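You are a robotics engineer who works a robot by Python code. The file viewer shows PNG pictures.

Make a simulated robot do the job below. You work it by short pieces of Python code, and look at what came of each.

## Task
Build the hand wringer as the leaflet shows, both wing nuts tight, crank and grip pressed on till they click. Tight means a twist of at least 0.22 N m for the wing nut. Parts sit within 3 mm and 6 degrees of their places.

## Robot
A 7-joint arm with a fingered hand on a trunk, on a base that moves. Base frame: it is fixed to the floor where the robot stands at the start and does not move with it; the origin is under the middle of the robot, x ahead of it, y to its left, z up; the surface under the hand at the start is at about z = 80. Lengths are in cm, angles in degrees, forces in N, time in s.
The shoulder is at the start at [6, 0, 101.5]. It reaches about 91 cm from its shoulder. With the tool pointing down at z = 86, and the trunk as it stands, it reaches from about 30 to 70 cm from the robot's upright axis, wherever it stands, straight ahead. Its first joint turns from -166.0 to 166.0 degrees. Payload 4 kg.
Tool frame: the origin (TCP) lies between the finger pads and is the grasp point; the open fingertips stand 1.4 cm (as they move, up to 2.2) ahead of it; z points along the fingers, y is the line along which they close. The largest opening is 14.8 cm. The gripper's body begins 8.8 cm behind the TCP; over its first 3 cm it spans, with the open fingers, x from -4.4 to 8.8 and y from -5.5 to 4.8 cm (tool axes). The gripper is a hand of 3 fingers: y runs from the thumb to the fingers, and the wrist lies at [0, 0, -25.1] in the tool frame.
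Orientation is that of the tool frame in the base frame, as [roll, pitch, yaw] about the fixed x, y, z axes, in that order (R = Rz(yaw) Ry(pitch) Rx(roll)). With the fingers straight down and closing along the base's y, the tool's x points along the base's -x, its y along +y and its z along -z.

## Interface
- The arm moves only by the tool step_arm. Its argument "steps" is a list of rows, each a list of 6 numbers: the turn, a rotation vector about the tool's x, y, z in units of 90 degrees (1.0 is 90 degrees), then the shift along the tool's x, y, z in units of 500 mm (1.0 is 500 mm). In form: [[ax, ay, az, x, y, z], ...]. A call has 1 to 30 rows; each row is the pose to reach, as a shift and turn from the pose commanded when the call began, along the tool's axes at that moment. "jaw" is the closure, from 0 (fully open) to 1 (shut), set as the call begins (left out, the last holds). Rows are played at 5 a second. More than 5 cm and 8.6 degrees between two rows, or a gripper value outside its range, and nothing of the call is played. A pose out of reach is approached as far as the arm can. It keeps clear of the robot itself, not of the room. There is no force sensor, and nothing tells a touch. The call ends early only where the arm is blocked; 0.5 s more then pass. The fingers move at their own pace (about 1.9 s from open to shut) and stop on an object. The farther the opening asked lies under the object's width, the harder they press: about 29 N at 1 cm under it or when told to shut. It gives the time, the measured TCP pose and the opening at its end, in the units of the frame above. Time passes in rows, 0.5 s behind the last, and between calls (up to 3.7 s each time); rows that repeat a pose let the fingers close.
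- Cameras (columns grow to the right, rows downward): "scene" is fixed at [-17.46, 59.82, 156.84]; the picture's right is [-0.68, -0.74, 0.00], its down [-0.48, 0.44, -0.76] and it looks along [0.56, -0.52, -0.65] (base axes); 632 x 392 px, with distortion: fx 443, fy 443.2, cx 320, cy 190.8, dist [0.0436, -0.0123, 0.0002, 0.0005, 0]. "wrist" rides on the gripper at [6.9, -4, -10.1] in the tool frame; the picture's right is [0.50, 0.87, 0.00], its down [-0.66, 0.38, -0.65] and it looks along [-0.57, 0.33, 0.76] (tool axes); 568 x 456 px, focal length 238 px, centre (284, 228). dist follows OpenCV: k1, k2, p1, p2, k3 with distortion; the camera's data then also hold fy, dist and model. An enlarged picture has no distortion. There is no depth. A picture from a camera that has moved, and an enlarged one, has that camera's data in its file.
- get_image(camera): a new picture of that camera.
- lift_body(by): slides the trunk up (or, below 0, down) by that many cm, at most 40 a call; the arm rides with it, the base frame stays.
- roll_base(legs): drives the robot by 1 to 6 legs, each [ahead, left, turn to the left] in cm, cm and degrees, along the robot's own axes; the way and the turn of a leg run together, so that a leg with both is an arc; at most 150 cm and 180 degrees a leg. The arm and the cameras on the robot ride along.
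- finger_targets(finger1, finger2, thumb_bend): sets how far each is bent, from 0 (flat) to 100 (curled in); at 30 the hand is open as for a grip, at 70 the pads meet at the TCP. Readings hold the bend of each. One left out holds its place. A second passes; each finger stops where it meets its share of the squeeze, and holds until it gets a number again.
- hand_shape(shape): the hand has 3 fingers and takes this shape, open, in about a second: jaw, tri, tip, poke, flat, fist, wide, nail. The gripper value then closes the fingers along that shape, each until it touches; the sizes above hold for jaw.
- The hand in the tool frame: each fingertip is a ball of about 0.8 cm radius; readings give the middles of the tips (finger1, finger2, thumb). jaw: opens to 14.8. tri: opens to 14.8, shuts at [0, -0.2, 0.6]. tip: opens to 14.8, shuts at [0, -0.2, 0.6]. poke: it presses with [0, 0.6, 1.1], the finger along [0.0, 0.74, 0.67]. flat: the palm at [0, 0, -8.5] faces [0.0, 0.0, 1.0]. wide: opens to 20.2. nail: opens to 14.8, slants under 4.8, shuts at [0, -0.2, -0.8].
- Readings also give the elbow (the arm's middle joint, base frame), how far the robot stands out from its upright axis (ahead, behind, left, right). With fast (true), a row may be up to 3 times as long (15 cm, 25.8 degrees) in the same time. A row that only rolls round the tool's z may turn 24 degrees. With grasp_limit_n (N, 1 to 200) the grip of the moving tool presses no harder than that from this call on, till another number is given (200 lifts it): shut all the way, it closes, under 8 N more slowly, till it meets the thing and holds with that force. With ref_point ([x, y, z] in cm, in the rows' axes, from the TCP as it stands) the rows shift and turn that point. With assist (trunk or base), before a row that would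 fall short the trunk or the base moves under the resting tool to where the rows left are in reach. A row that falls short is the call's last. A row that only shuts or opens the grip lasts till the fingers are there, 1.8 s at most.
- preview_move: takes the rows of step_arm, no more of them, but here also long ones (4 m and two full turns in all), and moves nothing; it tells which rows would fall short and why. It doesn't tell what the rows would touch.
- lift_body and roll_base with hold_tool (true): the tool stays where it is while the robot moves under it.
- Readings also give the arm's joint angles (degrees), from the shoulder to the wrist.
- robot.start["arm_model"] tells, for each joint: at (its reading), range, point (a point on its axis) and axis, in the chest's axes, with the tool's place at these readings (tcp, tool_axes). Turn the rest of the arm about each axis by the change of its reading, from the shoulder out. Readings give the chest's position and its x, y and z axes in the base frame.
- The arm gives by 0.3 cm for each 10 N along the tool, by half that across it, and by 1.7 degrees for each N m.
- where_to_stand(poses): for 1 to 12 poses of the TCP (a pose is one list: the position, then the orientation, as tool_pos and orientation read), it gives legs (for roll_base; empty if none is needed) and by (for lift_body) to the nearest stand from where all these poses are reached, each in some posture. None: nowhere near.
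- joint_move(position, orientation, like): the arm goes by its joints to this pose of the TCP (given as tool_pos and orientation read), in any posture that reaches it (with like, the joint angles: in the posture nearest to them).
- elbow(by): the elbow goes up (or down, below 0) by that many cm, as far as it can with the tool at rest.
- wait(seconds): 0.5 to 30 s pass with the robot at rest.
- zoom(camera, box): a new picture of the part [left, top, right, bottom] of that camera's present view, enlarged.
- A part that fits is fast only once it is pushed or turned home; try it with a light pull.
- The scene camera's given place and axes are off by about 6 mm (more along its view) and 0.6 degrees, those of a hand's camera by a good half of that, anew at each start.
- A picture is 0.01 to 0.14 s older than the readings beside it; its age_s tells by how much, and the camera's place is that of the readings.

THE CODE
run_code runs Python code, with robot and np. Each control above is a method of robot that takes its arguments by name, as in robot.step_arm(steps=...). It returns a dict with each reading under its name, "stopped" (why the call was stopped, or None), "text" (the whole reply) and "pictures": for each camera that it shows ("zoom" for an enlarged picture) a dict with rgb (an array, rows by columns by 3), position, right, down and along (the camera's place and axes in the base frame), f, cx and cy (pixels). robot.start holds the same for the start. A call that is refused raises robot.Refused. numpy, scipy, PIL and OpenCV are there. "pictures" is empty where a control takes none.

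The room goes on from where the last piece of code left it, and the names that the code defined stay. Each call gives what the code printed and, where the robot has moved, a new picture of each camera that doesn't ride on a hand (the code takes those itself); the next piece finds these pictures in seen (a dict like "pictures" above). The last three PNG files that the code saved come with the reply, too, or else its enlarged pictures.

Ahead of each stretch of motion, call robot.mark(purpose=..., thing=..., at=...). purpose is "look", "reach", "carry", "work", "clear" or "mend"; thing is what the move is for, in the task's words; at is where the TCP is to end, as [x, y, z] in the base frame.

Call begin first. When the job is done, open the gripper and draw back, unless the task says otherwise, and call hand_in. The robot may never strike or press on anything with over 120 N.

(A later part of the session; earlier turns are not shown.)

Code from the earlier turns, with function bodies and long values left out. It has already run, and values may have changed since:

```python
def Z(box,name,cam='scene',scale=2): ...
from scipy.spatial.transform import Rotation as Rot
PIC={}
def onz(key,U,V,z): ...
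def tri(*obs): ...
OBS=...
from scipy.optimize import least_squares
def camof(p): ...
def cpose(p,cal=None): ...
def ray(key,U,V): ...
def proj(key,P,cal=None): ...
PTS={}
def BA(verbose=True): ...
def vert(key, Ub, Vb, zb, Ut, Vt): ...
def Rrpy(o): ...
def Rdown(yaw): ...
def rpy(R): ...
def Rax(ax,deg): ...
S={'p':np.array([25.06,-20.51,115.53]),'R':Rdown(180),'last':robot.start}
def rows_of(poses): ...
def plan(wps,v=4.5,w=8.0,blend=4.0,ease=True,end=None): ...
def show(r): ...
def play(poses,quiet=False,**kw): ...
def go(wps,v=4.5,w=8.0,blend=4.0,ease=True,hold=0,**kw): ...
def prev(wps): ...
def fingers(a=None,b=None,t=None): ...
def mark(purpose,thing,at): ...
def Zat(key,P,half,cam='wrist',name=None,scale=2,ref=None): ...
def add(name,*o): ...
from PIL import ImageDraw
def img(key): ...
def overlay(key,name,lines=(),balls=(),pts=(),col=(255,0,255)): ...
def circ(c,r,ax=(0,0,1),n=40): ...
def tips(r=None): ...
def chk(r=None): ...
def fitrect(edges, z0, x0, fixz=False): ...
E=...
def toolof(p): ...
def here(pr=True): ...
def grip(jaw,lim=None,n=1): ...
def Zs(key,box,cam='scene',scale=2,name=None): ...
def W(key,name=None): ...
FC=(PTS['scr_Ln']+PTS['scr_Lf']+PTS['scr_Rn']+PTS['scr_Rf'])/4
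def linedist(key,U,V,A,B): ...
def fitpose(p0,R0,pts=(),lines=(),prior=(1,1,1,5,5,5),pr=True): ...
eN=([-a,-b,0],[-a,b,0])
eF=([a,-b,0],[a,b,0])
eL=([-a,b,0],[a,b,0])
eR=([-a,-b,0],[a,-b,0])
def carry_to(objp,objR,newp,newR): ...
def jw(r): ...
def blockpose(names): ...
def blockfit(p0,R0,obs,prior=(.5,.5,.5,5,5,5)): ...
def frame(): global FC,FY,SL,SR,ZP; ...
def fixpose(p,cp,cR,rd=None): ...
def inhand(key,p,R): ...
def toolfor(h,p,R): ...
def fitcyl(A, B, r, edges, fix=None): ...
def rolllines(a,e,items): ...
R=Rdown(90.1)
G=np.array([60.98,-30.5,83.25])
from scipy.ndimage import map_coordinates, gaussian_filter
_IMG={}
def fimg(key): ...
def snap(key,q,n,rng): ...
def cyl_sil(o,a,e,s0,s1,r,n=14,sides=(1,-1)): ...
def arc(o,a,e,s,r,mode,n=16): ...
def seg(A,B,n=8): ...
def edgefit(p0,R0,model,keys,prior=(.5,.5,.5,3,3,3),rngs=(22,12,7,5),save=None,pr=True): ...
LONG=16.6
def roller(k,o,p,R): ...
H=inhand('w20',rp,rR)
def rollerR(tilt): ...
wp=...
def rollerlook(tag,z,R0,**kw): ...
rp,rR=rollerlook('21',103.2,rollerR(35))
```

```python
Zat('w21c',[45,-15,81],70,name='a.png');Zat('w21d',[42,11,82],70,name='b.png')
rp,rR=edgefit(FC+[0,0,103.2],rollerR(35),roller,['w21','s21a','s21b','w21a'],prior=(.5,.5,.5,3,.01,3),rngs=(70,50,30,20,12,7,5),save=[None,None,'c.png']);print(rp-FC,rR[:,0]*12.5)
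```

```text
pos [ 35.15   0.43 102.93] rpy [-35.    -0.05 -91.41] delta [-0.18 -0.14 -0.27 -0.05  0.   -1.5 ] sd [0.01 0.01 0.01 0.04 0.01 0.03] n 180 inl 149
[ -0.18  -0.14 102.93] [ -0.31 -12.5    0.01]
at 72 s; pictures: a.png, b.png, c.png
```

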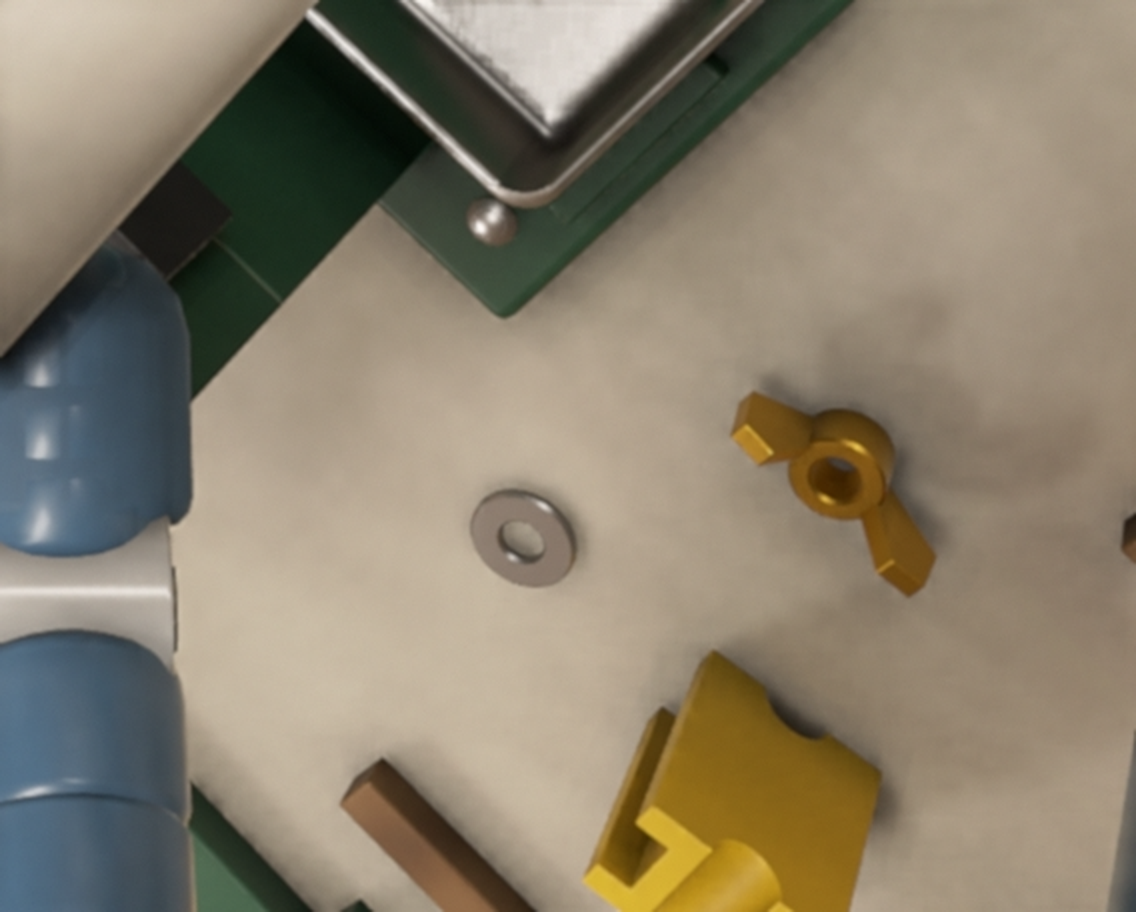

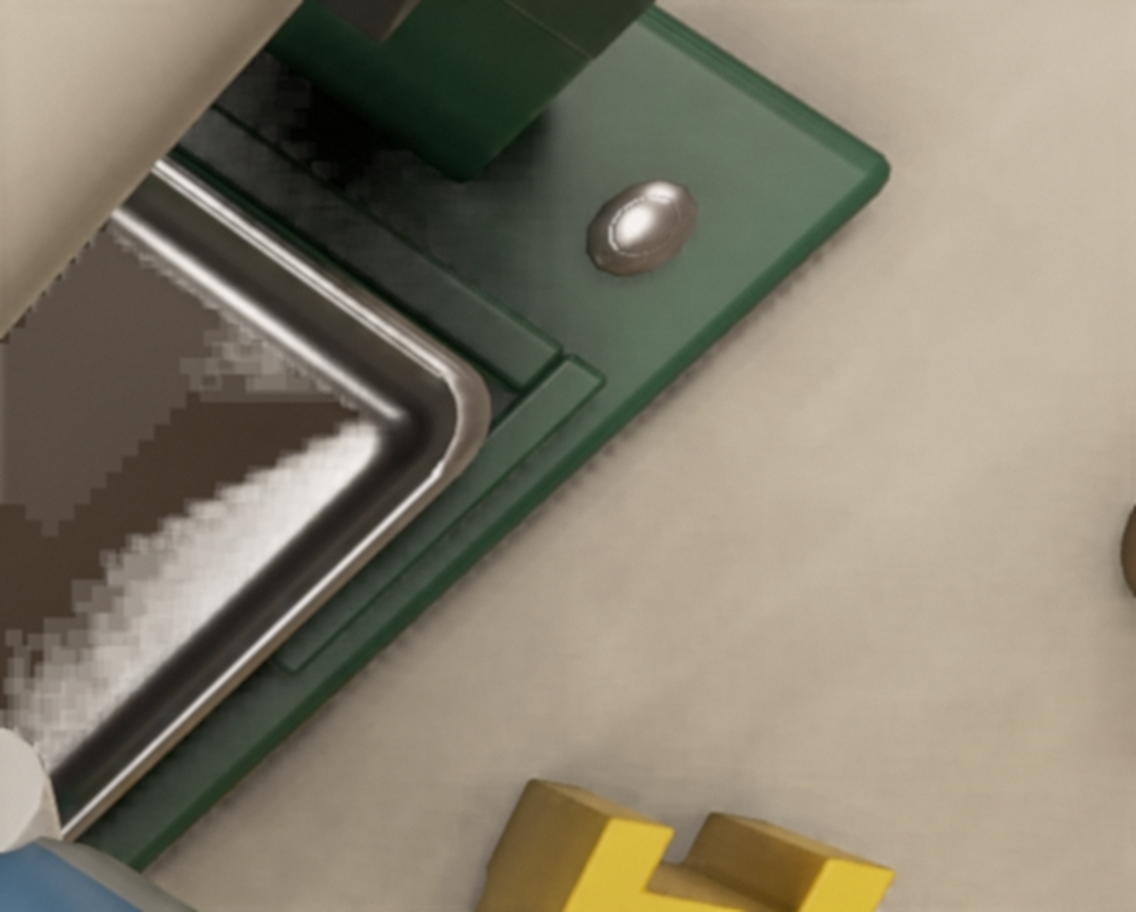

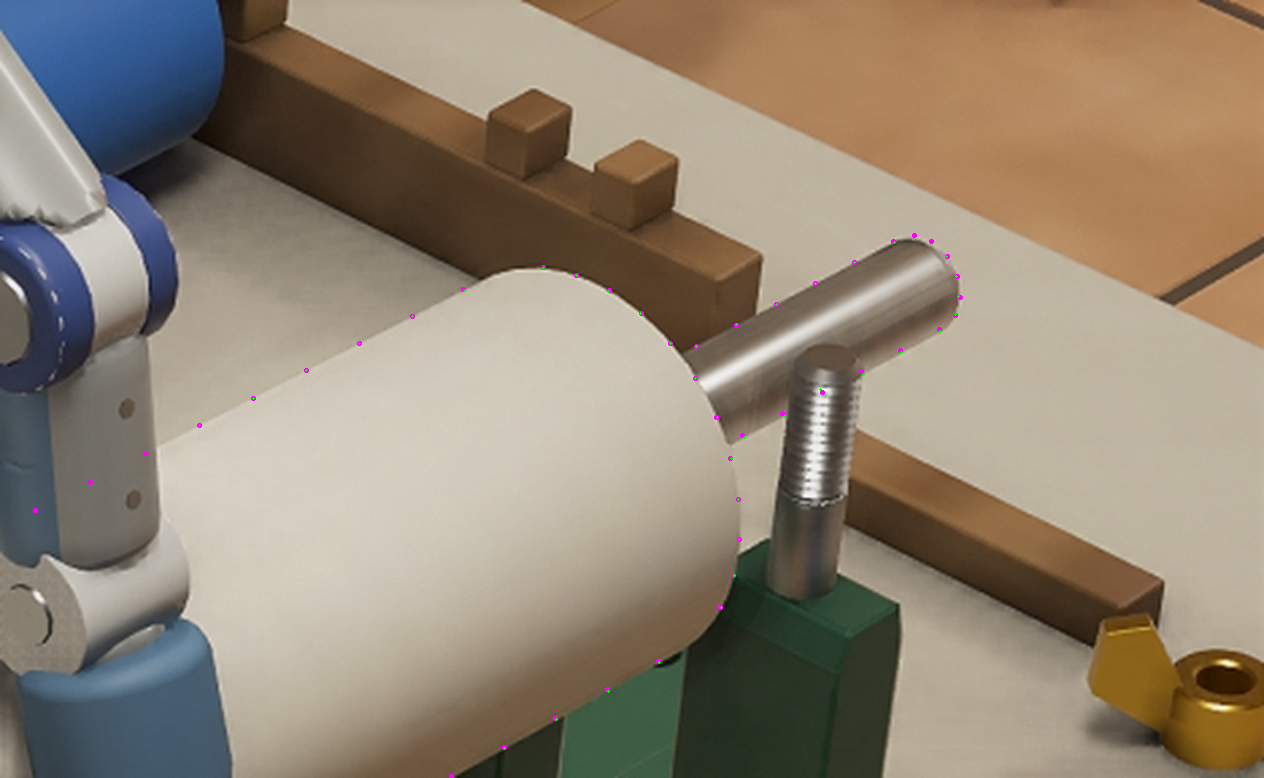

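```python
add('scr_Rf',('w21c',491,220));add('washR',('w21c',523,539));add('nut1',('w21c',835,478));add('scr_Lf',('w21d',641,227));add('ylL_b',('w21d',612,819));add('ylL_c',('w21d',893,870))
dp=BA(verbose=['washR','studL','studR']);print(PIC['w21']['dp']);frame()
L=[(*eF,'s6a',400,326),(*eF,'s6a',705,133),(*eR,'s6a',745,130),(*eR,'s6a',975,274),(*eN,'s6a',975,301),(*eN,'s6a',510,625),(*eL,'s6a',456,611),(*eF,'w21c',757,0),(*eF,'w21c',565,195),(*eR,'w21c',306,17),(*eR,'w21c',492,197),(*eL,'w21d',165,156),(*eL,'w21d',465,362),(*eF,'w21d',445,489),(*eF,'w21d',72,842)]
tp,tR=fitpose([FC[0],FC[1],84.2],np.eye(3),lines=L,prior=(1,1,1,2,2,5))
rp,rR=edgefit(rp,rR,roller,['w21','s21a','s21b','w21a'],prior=(.5,.5,.5,3,.01,3),rngs=(20,12,7,5));print(rp-FC,rR[:,0]*12.5)
p,R=carry_to(rp,rR,FC+[0,0,102],rollerR(35))
go([(p,R,0.7),(p+[0,0,-9.1],R,2.0)],blend=0.3)
here()
rp,rR=rollerlook('22',92.9,rollerR(35),rngs=(40,25,12,7,5));print(rp-FC,rR[:,0]*12.5)
```

```text
cal {'scene': array([0.22, 0.14, 0.84, 0.1 , 0.15, 0.43]), 'wrist': array([ 0.11, -0.16,  0.3 ,  0.02,  0.17,  0.42])} sd [0.12 0.14 0.12 0.06 0.06 0.05 0.05 0.09 0.09 0.06 0.07 0.07] rms 0.5583429938882057
  big studL w1L [0.62 2.46]
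  big bkL_b s_gb [-3.51  0.43]
studR [ 33.02 -11.92 104.07] [0.05 0.05 0.13]
washR [ 45.59 -17.65  80.33] [0.06 0.05 0.13]
studL [ 37.62  13.1  104.07] [0.05 0.04 0.13]
[-0.01  0.02  0.01  0.    0.    0.03]
frame [35.31  0.59  0.  ] 0.023538311174874593 [35.3  13.09  0.  ] [ 35.31 -11.91   0.  ] 101.05383842436905
pos [35.47  0.44 84.01] rpy [ 0.34 -0.14 -0.12] delta [ 0.17 -0.15 -0.19  0.34 -0.14 -0.12] sd [0.02 0.02 0.04 0.24 0.4  0.11] 
 res [ 1.6  0.3  0.1  0.3 -0.   0.1 -0.8  2.5 -2.   0.6 -1.4 -0.5  1.3 -0.9 -0.5]
pos [ 34.98   0.58 102.8 ] rpy [-35.     0.09 -91.26] delta [-0.17  0.15 -0.14  0.14  0.    0.15] sd [0.01 0.01 0.01 0.04 0.01 0.03] n 190 inl 175
[ -0.33  -0.01 102.8 ] [ -0.27 -12.5   -0.02]
t 74.3 pos [36.22  0.6  93.32] ori [-145.2, -0.8, 91.3] | err [-0.02  0.11  0.09] [ 0.04 -0.2   0.18] | open 5.47 bend [50.0, 50.0, 61.0] | q [35.0, 30.8, 46.5, 104.4, -13.9, 89.1, 17.2] trunk [-45.0, 14.0] stopped None
tool by camera [36.23  0.57 93.34] err [-0.01  0.08  0.11] [-0.1  -0.26  0.2 ]
pos [35.2   0.57 92.98] rpy [-35.    -0.05 -89.97] delta [-0.11 -0.02  0.08 -0.05 -0.    0.01] sd [0.01 0.01 0.01 0.05 0.01 0.04] n 159 inl 139
[-0.11 -0.02 92.98] [  0.01 -12.5    0.01]
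at 74 s; pictures: scene, a.png, b.png, c.png
```

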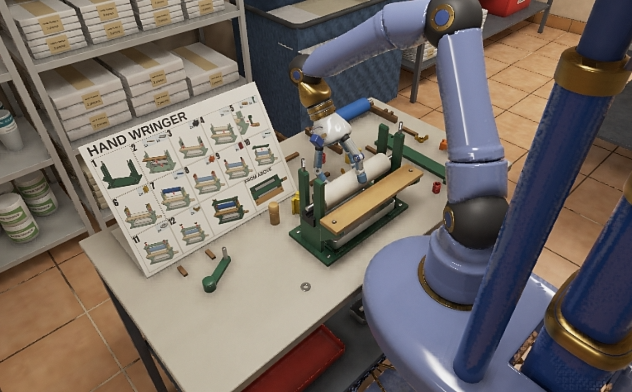

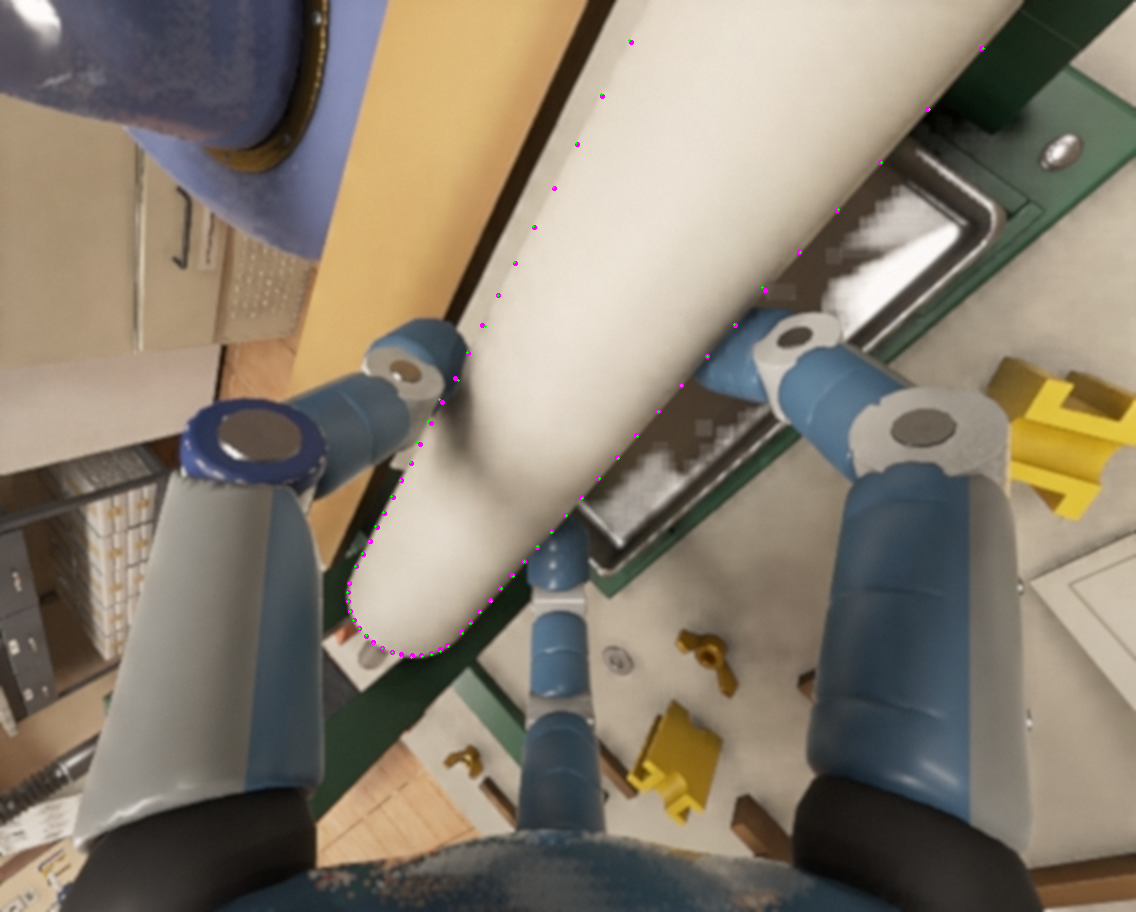

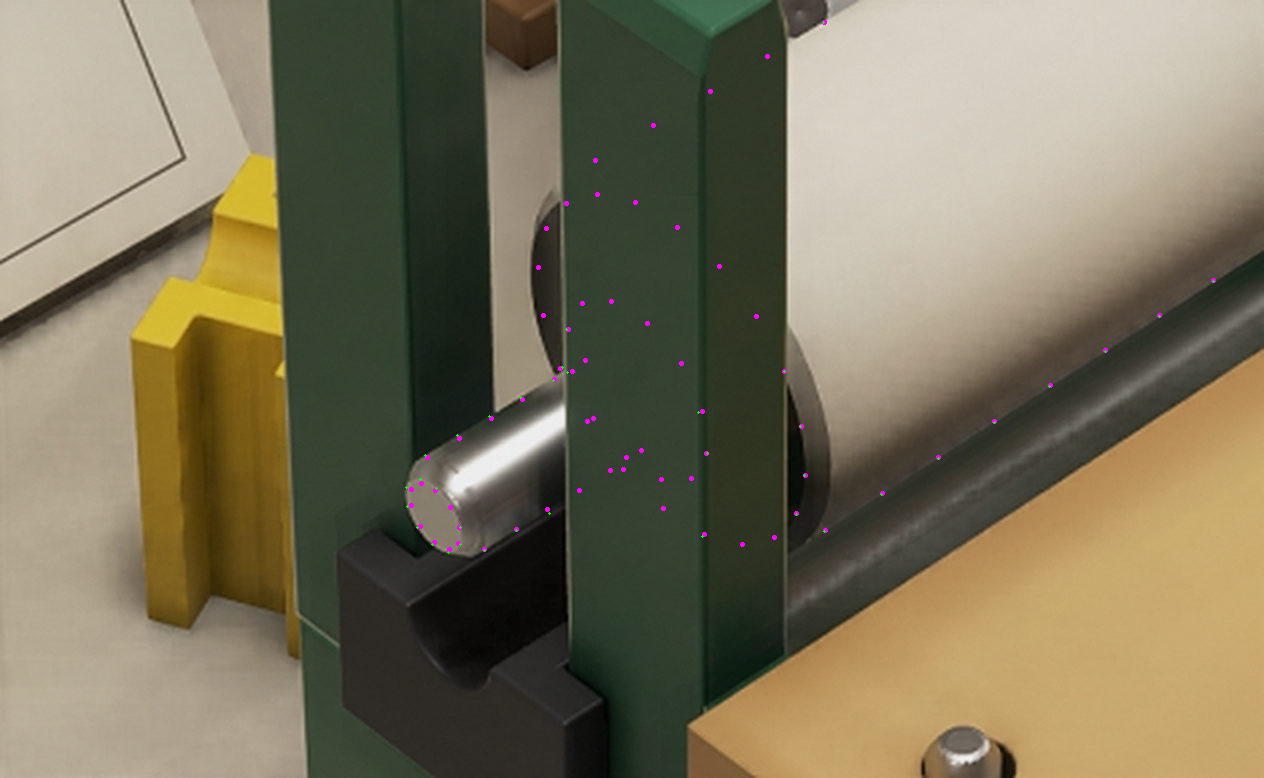

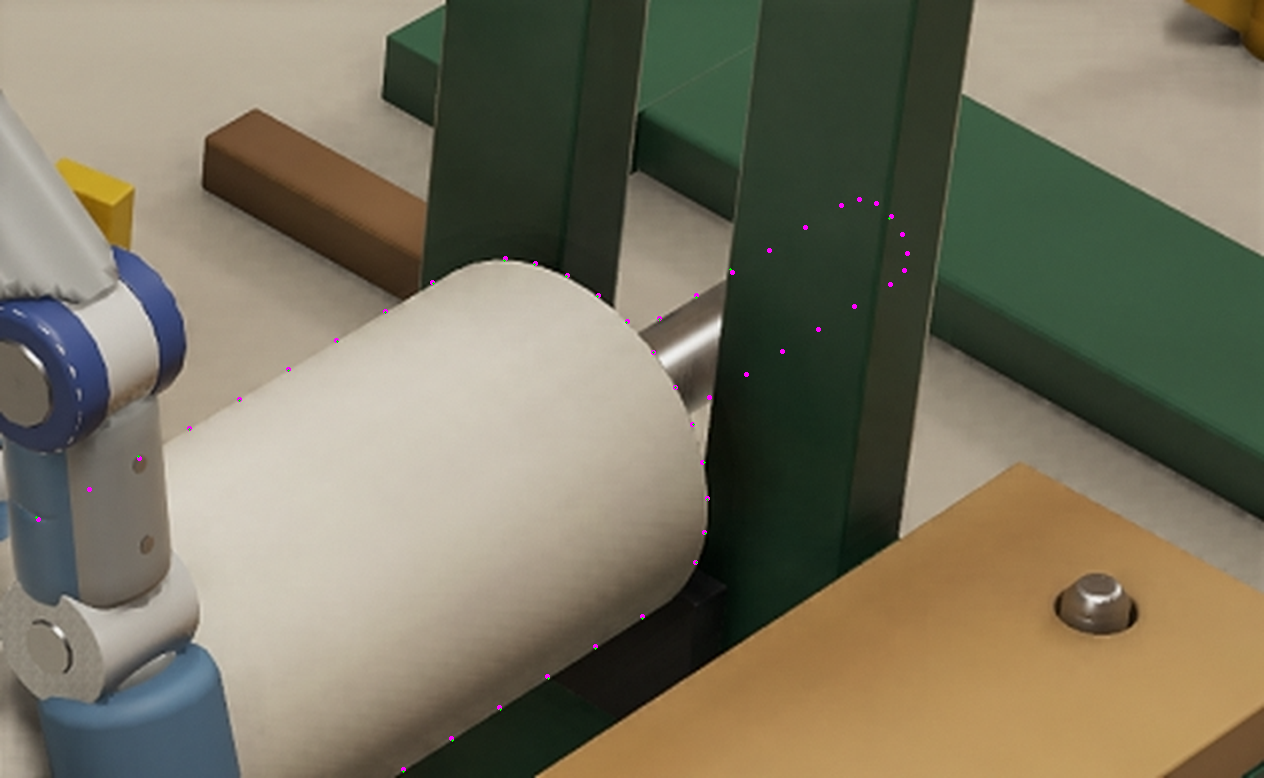

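```python
Zat('w22c',[40.5,-10,82.5],45,name='a.png');Zat('w22d',[40.5,11,82.5],75,name='b.png');Zat('s22c',[30,-9,82],22,'scene','c.png')
```

```text
at 74 s; pictures: a.png, b.png, c.png
```

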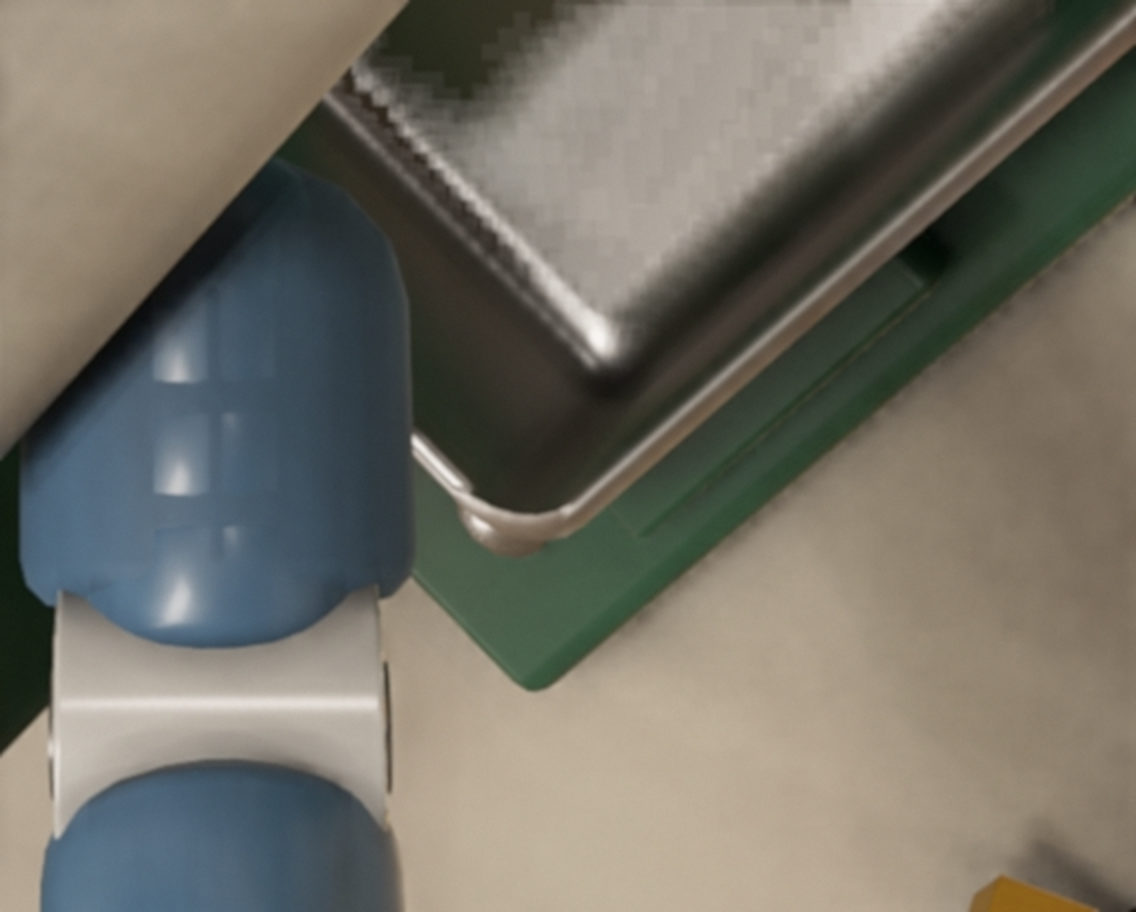

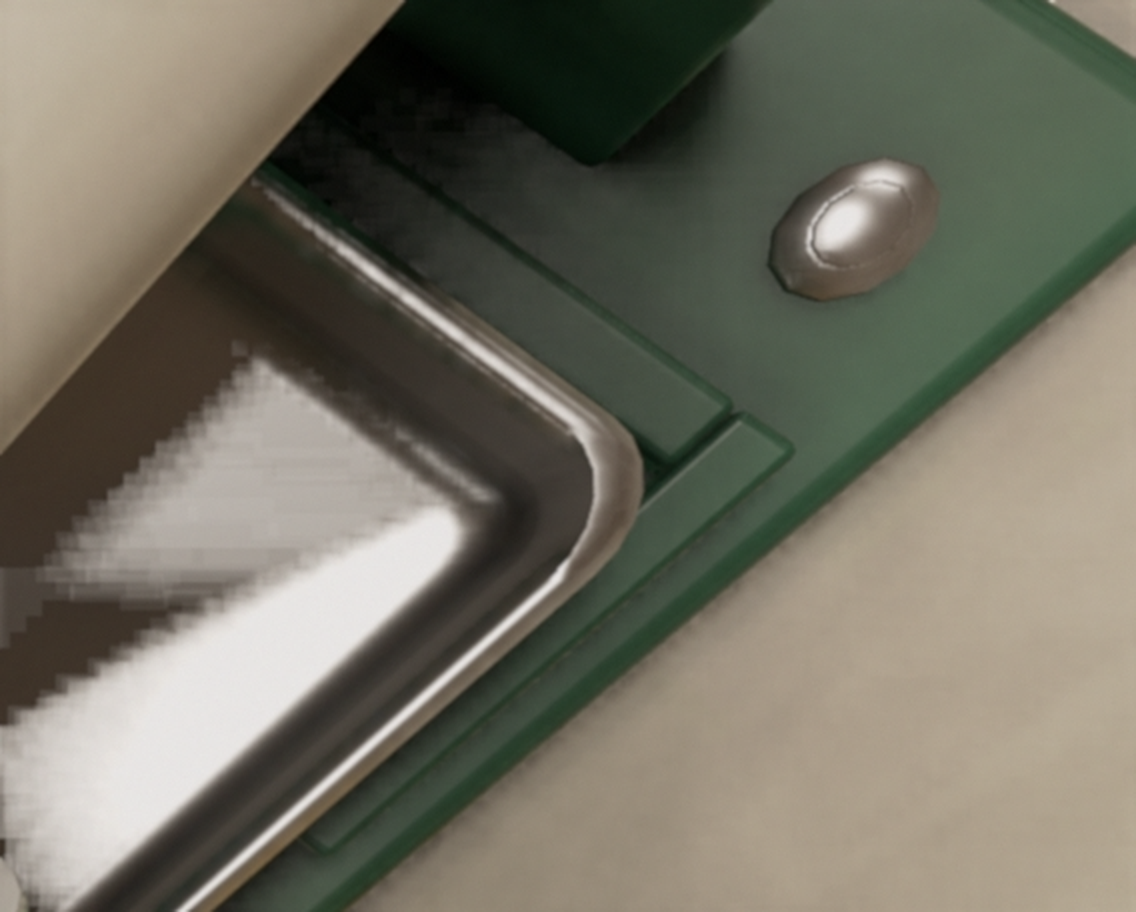

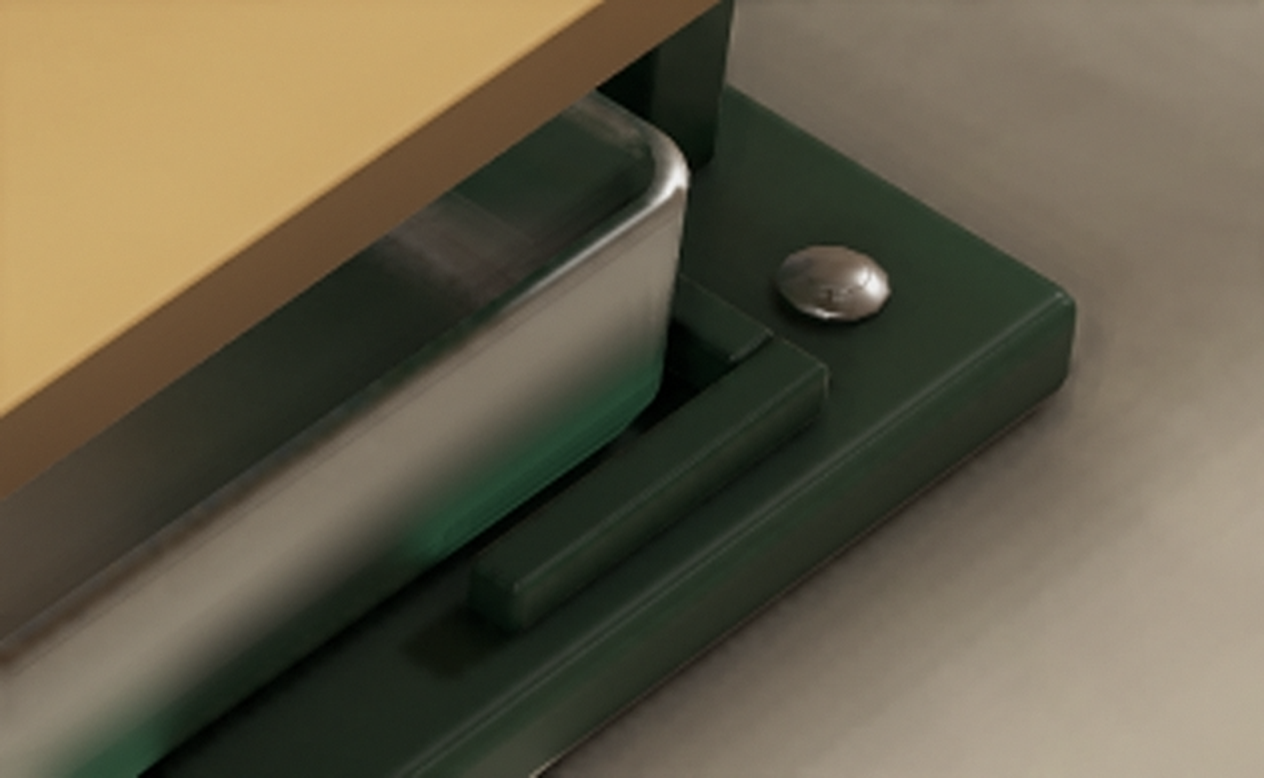

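```python
add('scr_Lf',('w22d',853,229));add('washR',('w22',618,660));add('nut1',('w22',708,657))
dp=BA(verbose=['washR']);print(PIC['w22']['dp']);frame();ZT=PTS['washR'][2]-0.25
TR=fitrect(E,ZT+2.8,[30,37,104,10.6,5.3]);b,a=TR[3],TR[4]
eN=([-a,-b,0],[-a,b,0]);eF=([a,-b,0],[a,b,0]);eL=([-a,b,0],[a,b,0]);eR=([-a,-b,0],[a,-b,0])
L=[(*eF,'s6a',400,326),(*eF,'s6a',705,133),(*eR,'s6a',745,130),(*eR,'s6a',975,274),(*eN,'s6a',975,301),(*eN,'s6a',510,625),(*eL,'s6a',456,611),(*eF,'w21c',757,0),(*eF,'w21c',565,195),(*eR,'w21c',306,17),(*eR,'w21c',492,197),(*eL,'w21d',165,156),(*eL,'w21d',465,362),(*eF,'w21d',445,489),(*eF,'w21d',72,842),
(*eF,'w22c',1135,42),(*eF,'w22c',585,524),(*eR,'w22c',412,455),(*eL,'w22d',600,402),(*eL,'w22d',400,265),(*eF,'w22d',570,594),(*eF,'w22d',216,911),(*eR,'s22c',650,122)]
tp,tR=fitpose([FC[0],FC[1],84.0],np.eye(3),lines=L,prior=(1,1,1,.1,.1,5))
print('rail corners',onz('w22d',742,412,81.55),onz('w22d',795,447,81.55),onz('w22d',676,460,81.55),onz('w22c',640,537,81.55),onz('s22c',828,372,81.55),onz('s22c',470,565,81.55))
```

```text
cal {'scene': array([0.22, 0.18, 0.87, 0.1 , 0.15, 0.44]), 'wrist': array([ 0.11, -0.19,  0.34,  0.01,  0.17,  0.43])} sd [0.12 0.14 0.12 0.06 0.06 0.05 0.05 0.08 0.08 0.06 0.07 0.07] rms 0.5545849841653354
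  big studL w1L [0.61 2.45]
  big bkL_b s_gb [-3.51  0.42]
washR [ 45.59 -17.64  80.28] [0.06 0.05 0.12]
[-0.01 -0.01  0.01 -0.02  0.01  0.01]
frame [35.31  0.59  0.  ] 0.015383066847363125 [35.31 13.09  0.  ] [ 35.31 -11.91   0.  ] 101.00698704244819
[ 29.86  36.73 103.62  10.4    5.36  82.75] [ 0.02  0.08  0.02 -0.01  0.06  0.    0.06  0.06  0.02 -0.04 -0.07 -0.05 -0.05 -0.01 -0.08 -0.02  0.01 -0.01 -0.    0.01  0.01 -0.  ]
pos [35.48  0.48 83.98] rpy [ 0.05 -0.02 -0.22] delta [ 0.17 -0.12 -0.02  0.05 -0.02 -0.22] sd [0.01 0.01 0.03 0.09 0.09 0.08] 
 res [ 1.4  0.6  0.3  0.5  0.7  0.3 -1.7  2.4 -2.3  0.5 -1.5 -1.2  0.9 -0.5 -0.3  0.2  0.2 -0.4  1.5 -0.1  0.2 -1.2  0.5]
rail corners [40.99 11.82 81.55] [41.49 11.84 81.55] [40.92 11.34 81.55] [ 41.5  -10.8   81.55] [ 29.26 -10.77  81.55] [29.79 -6.61 81.55]
at 74 s; pictures: none, as the robot has not moved
```

```python
rp,rR=edgefit(rp,rR,roller,['w22','s22a','s22b','w22a'],prior=(.5,.5,.5,3,.01,3),rngs=(12,7,5));print(rp-FC,rR[:,0]*12.5)
p,R=carry_to(rp,rR,FC+[0,0,90.62],rollerR(35))
go([(p+[0,0,1.6],R,0.7),(p,R,0.5)],blend=0.2)
here()
rp,rR=rollerlook('23',90.7,rollerR(35),rngs=(25,12,7,5));print(rp-FC,rR[:,0]*12.5)
```

```text
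pos [35.17  0.62 92.98] rpy [-35.    -0.04 -89.95] delta [-0.03  0.04 -0.    0.   -0.    0.02] sd [0.01 0.01 0.01 0.05 0.01 0.04] n 158 inl 144
[-0.14  0.02 92.98] [  0.01 -12.5    0.01]
t 75.9 pos [36.53  0.49 91.14] ori [-145.2, -0.8, 91.3] | err [0.15 0.02 0.27] [-0.   -0.2   0.22] | open 5.48 bend [51.0, 50.0, 60.0] | q [33.9, 33.3, 45.1, 105.2, -15.4, 86.2, 17.8] trunk [-45.0, 14.0] stopped None
tool by camera [36.42  0.39 90.96] err [ 0.04 -0.08  0.1 ] [ 0.03 -0.17  0.24]
pos [35.3   0.52 90.86] rpy [-35.     0.22 -90.14] delta [-0.01 -0.07  0.16  0.22  0.   -0.15] sd [0.   0.01 0.01 0.04 0.01 0.03] n 140 inl 117
[-0.01 -0.07 90.86] [ -0.03 -12.5   -0.05]
at 77 s; pictures: scene, a.png, b.png, c.png
```

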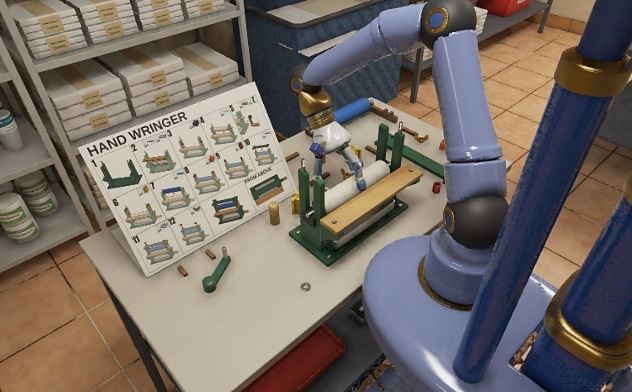

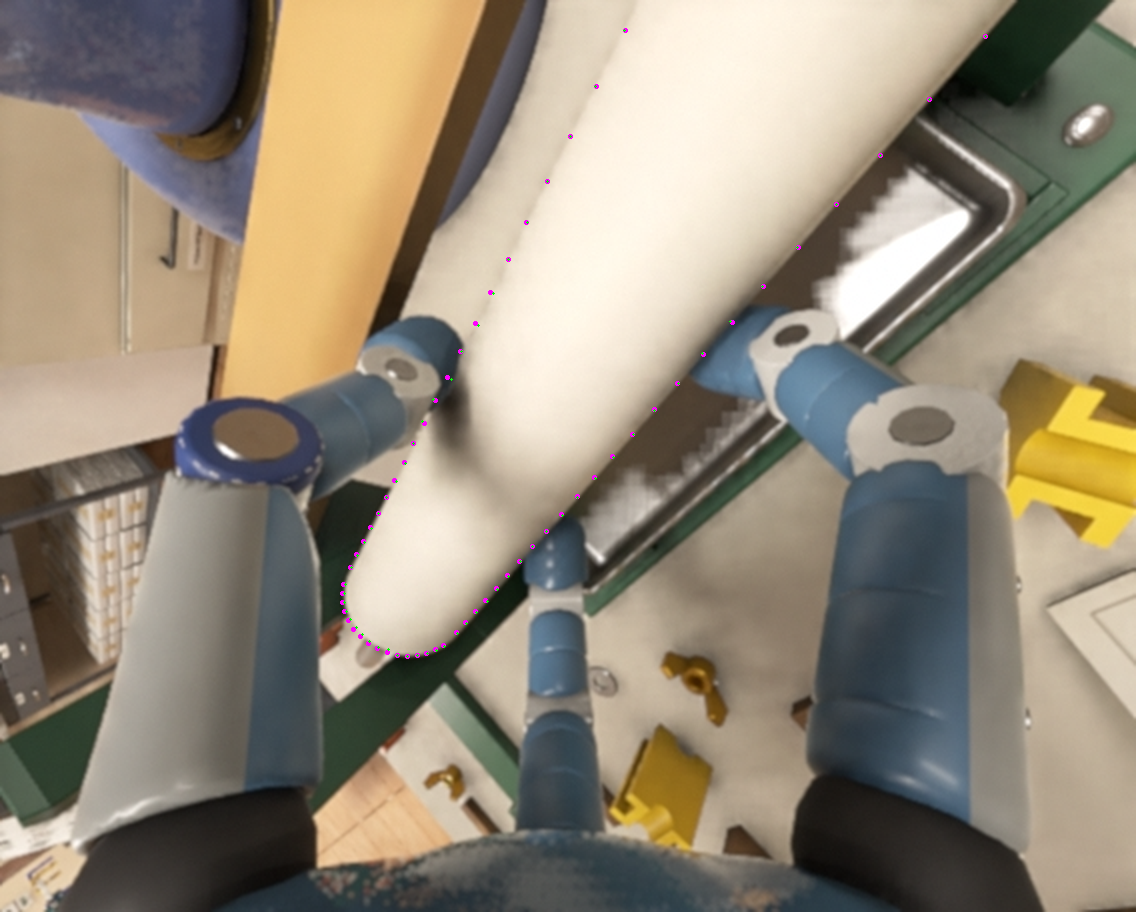

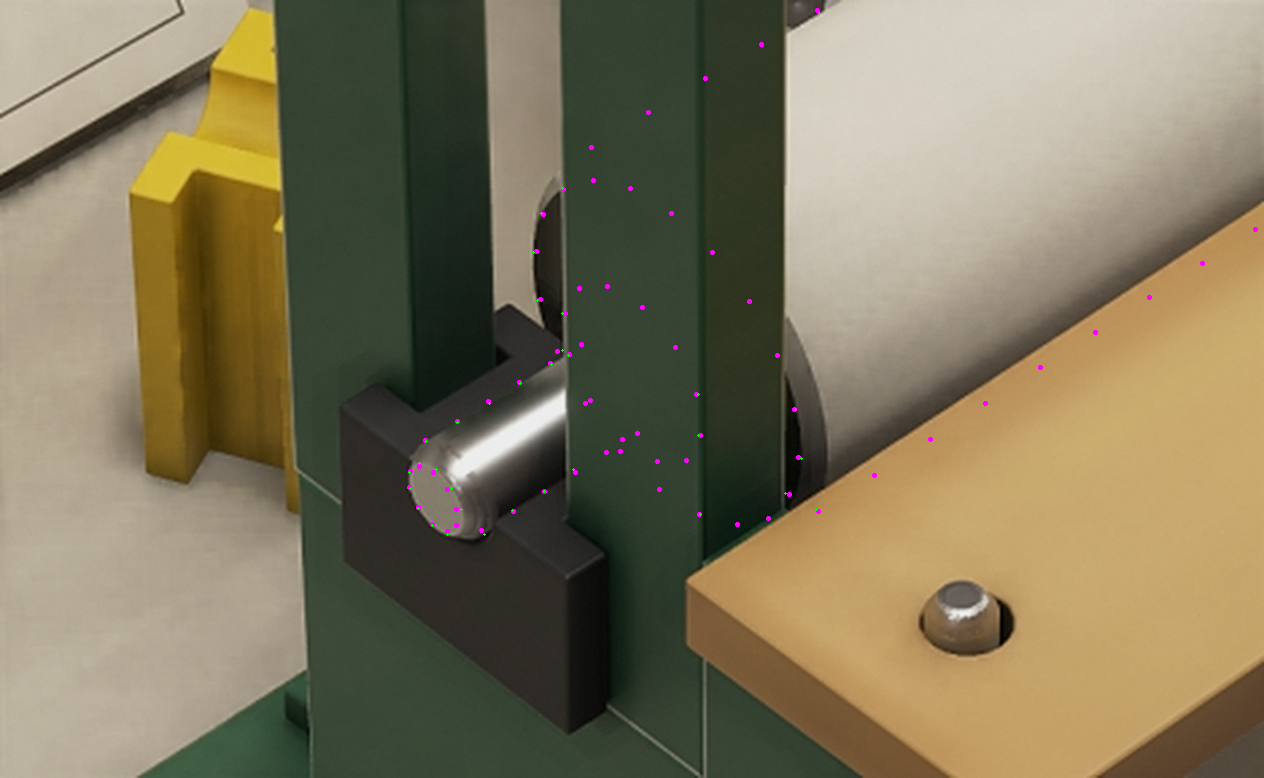

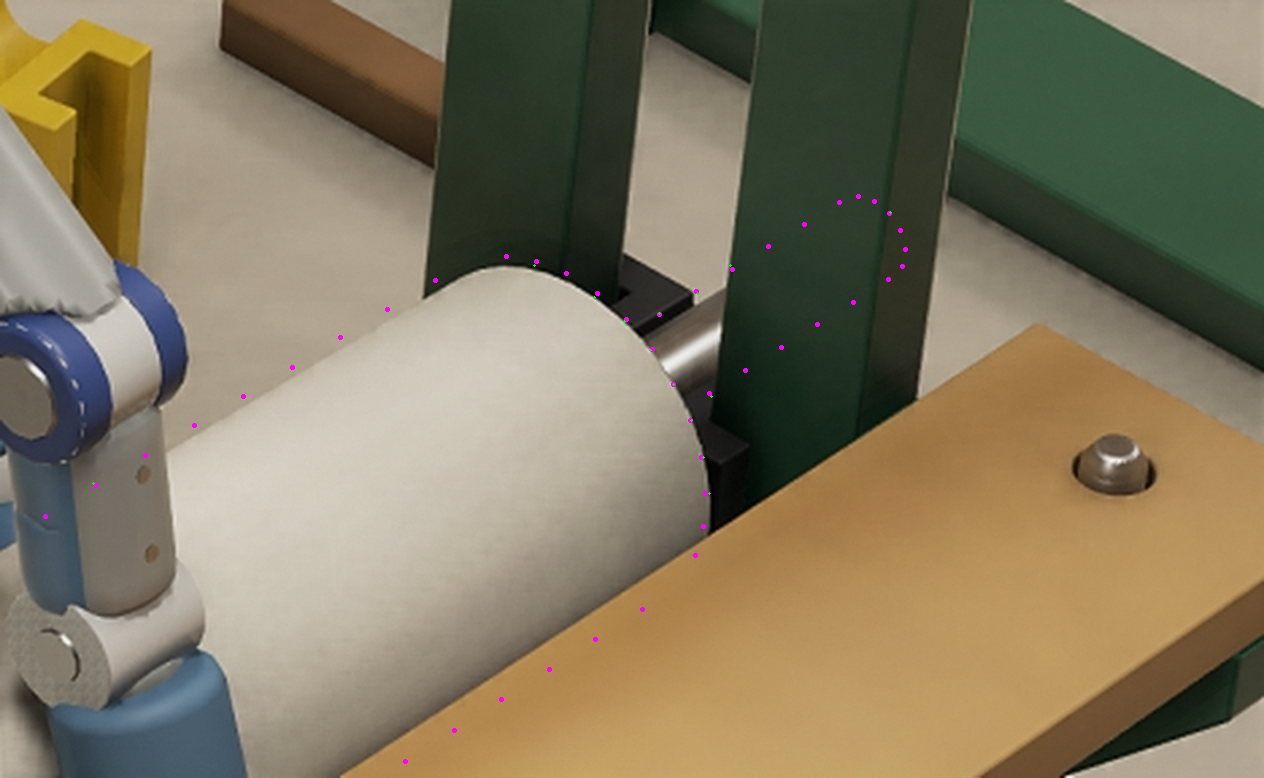

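```python
mark('clear','white roller',S['p']-6*S['R'][:,2])
fingers(46,46,53)
gp=PTS['grip_top'];print(gp)
p1=S['p']-5.5*S['R'][:,2]
go([(p1,S['R'],2.2)],ease=True)
mark('reach','grip',[gp[0],gp[1],85.2])
go([([46.5,2.5,97],Rdown(70)),([gp[0],gp[1],92],Rdown(30))],blend=4,jaw=jw(3.0))
here()
Zat('w24',[gp[0],gp[1],83],70,name='a.png');Zat('s24',[gp[0],gp[1],83],30,'scene','b.png');W('w24f','c.png')
```

```text
t 78.3 pos [36.32  0.5  90.89] ori [-145.2, -0.8, 91.3] | err [-0.06  0.03  0.02] [-0.   -0.2   0.22] | open 6.56 bend [46.0, 46.0, 53.0] | q [33.8, 33.3, 45.1, 105.3, -15.4, 86.1, 17.9] trunk [-45.0, 14.0] stopped None
tips [[4.55, 2.63, 0.6], [-4.61, 2.69, 0.6], [0.03, -4.09, 0.58]]
[47.66 14.32 85.95]
t 80.4 pos [39.65  0.4  95.34] ori [-145.2, -0.8, 91.3] | err [ 0.12 -0.06 -0.03] [-0.   -0.2   0.22] | open 6.51 bend [46.0, 46.0, 53.0] | q [31.6, 33.8, 44.7, 94.9, -14.6, 95.4, 16.8] trunk [-45.0, 14.0] stopped None
t 83.3 pos [47.77 14.31 91.82] ori [-179.9, 0.1, 29.9] | err [ 0.11 -0.01 -0.18] [ 0.04  0.14 -0.1 ] | open 4.4 bend [58.0, 58.0, 58.0] | q [10.2, 24.2, 36.6, 103.1, -16.6, 58.3, 93.0] trunk [-45.0, 14.0] stopped None
tool by camera [47.59 14.16 91.87] err [-0.07 -0.16 -0.13] [-0.01  0.23 -0.24]
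at 83 s; pictures: scene, a.png, b.png, c.png
```

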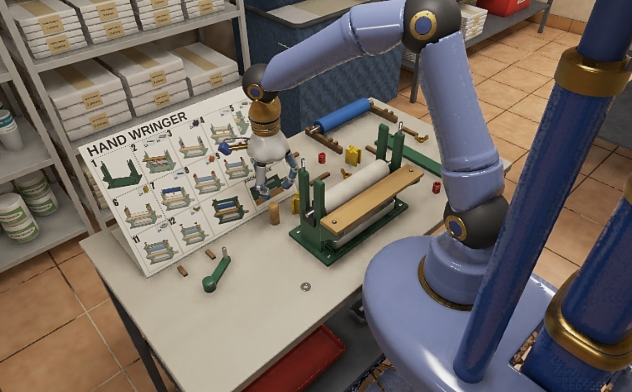

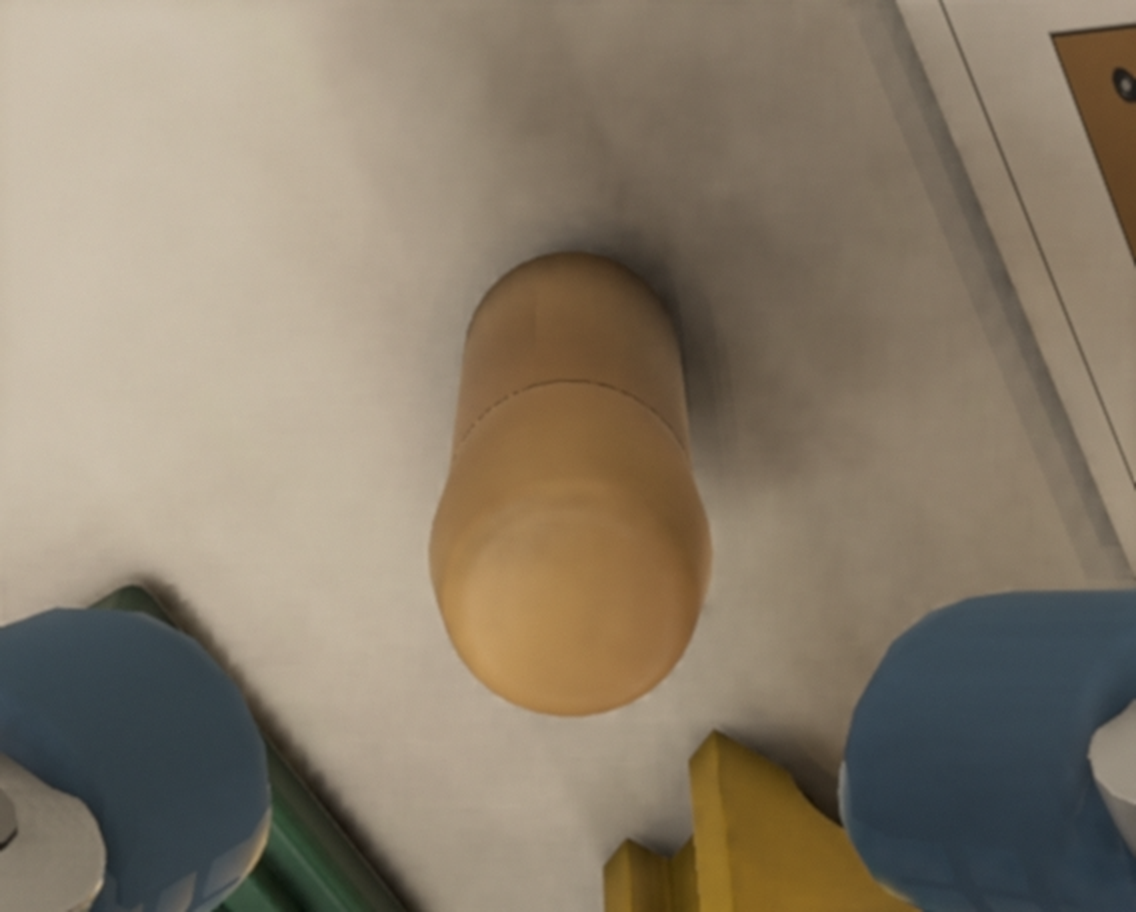

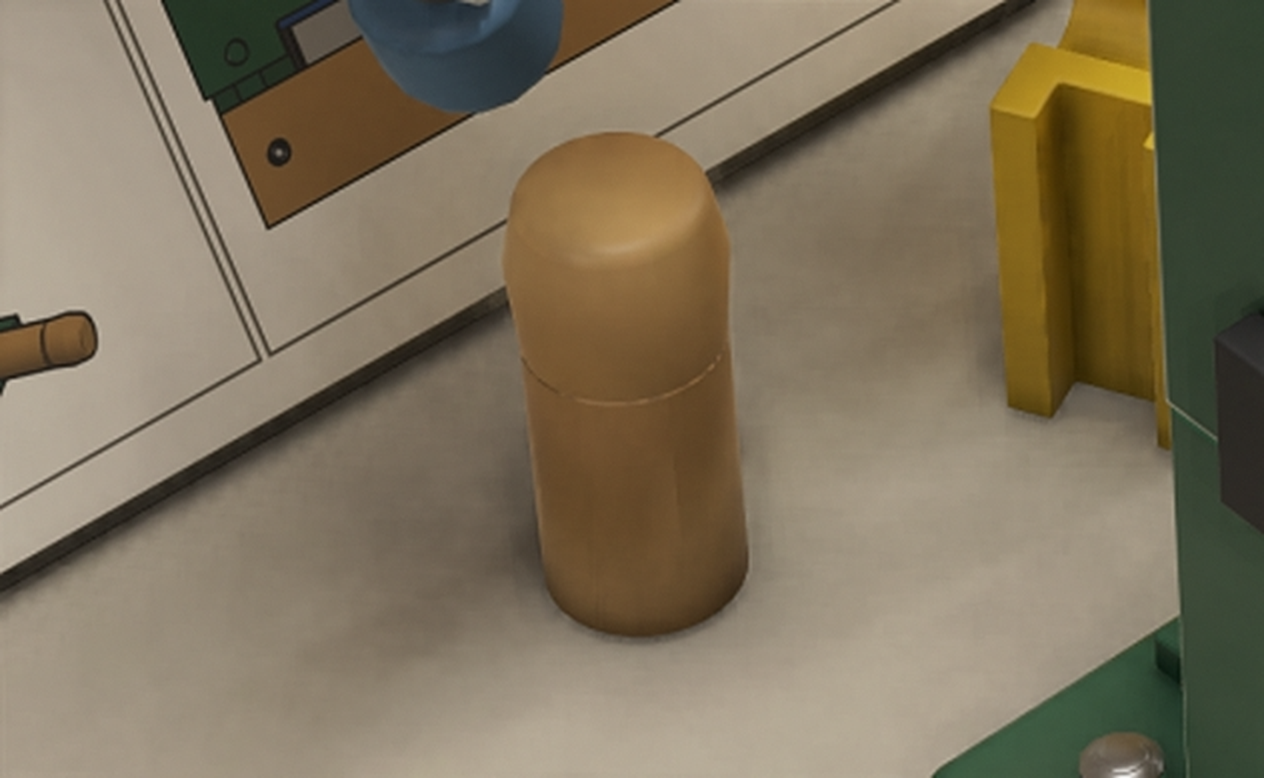

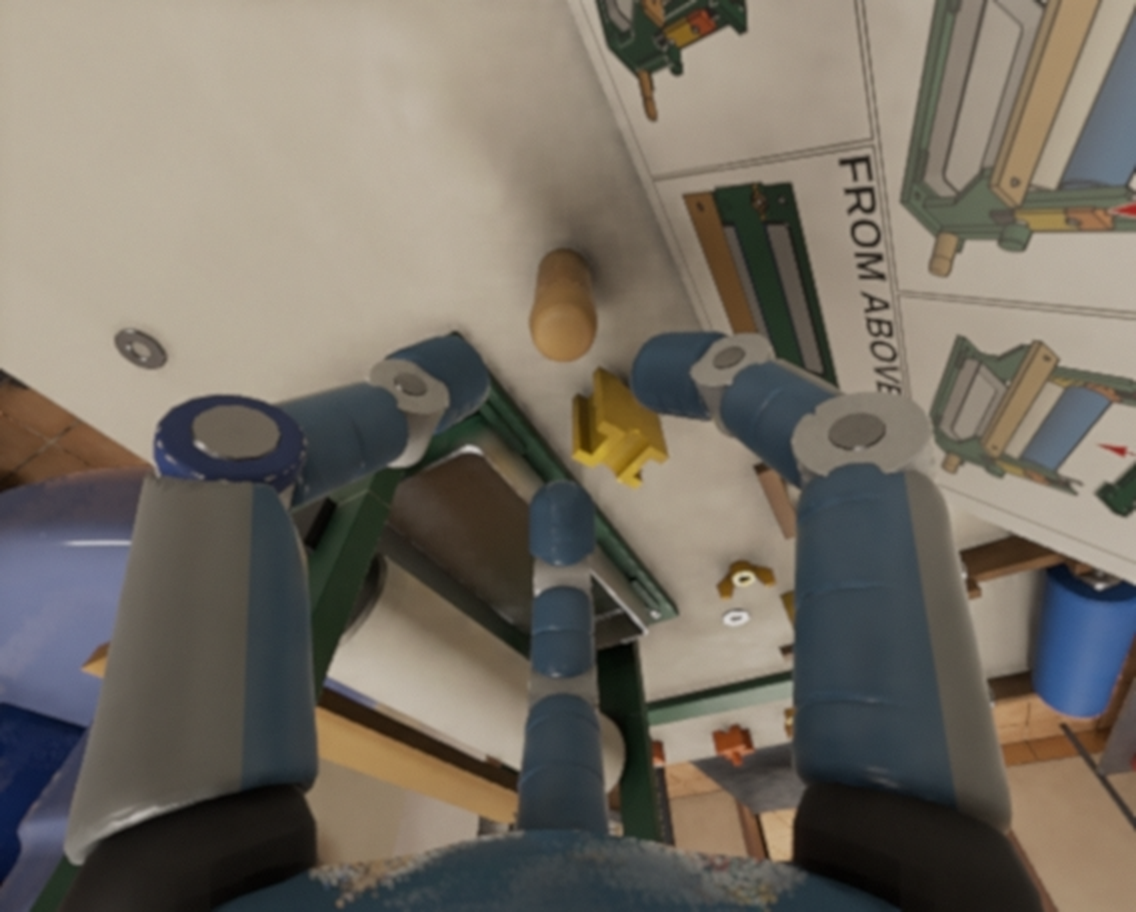

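```python
add('washL',('w24f',140,349));add('washR',('w24f',736,618));add('nut1',('w24f',744,579));add('ylL_a',('w24f',637,487))
OBS['ylL_a']=OBS['ylL_a'][:-1]
dp=BA(verbose=['washL']);print(PIC['w24']['dp']);frame()
GR=dict(r=1.15,h=3.6)
def gripm(k,o,p,R):
    e=R[:,2]
    return cyl_sil(o,p,e,0.3,3.3,GR['r'],10)+arc(o,p,e,0.03,GR['r']-0.01,'near',14)+arc(o,p,e,GR['h'],GR['r'],'near',14)
gp0,gR0=edgefit([gp[0],gp[1],ZT],np.eye(3),gripm,['w24','s24'],prior=(.5,.5,.1,.05,.05,.01),save=['a.png','b.png'])
print('seam',vert('s24',640,635,ZT,620,405))
prof=[circ(gp0+[0,0,z],r) for z,r in [(4.9,1.27),(5.7,1.08),(5.9,0.8)]]
overlay('s24','c.png',lines=prof)
```

```text
cal {'scene': array([0.21, 0.19, 0.88, 0.1 , 0.15, 0.44]), 'wrist': array([ 0.11, -0.2 ,  0.35,  0.01,  0.18,  0.44])} sd [0.12 0.13 0.12 0.06 0.06 0.05 0.05 0.08 0.07 0.06 0.07 0.06] rms 0.5519525671827569
  big bkL_b s_gb [-3.5   0.42]
washL [27.92 21.79 80.29] [0.04 0.05 0.11]
[ 0.   -0.01 -0.01  0.   -0.01  0.01]
frame [35.31  0.6   0.  ] 0.011448884688931571 [35.31 13.1   0.  ] [ 35.31 -11.9    0.  ] 100.99371406409261
pos [47.71 14.36 80.08] rpy [1.46 0.02 0.  ] delta [0.06 0.04 0.05 1.46 0.02 0.  ] sd [0.01 0.01 0.02 0.2  0.06 0.01] n 90 inl 76
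seam (array([46.93, 15.03, 80.03]), array([46.92, 15.01, 83.69]))
at 83 s; pictures: a.png, b.png, c.png
```

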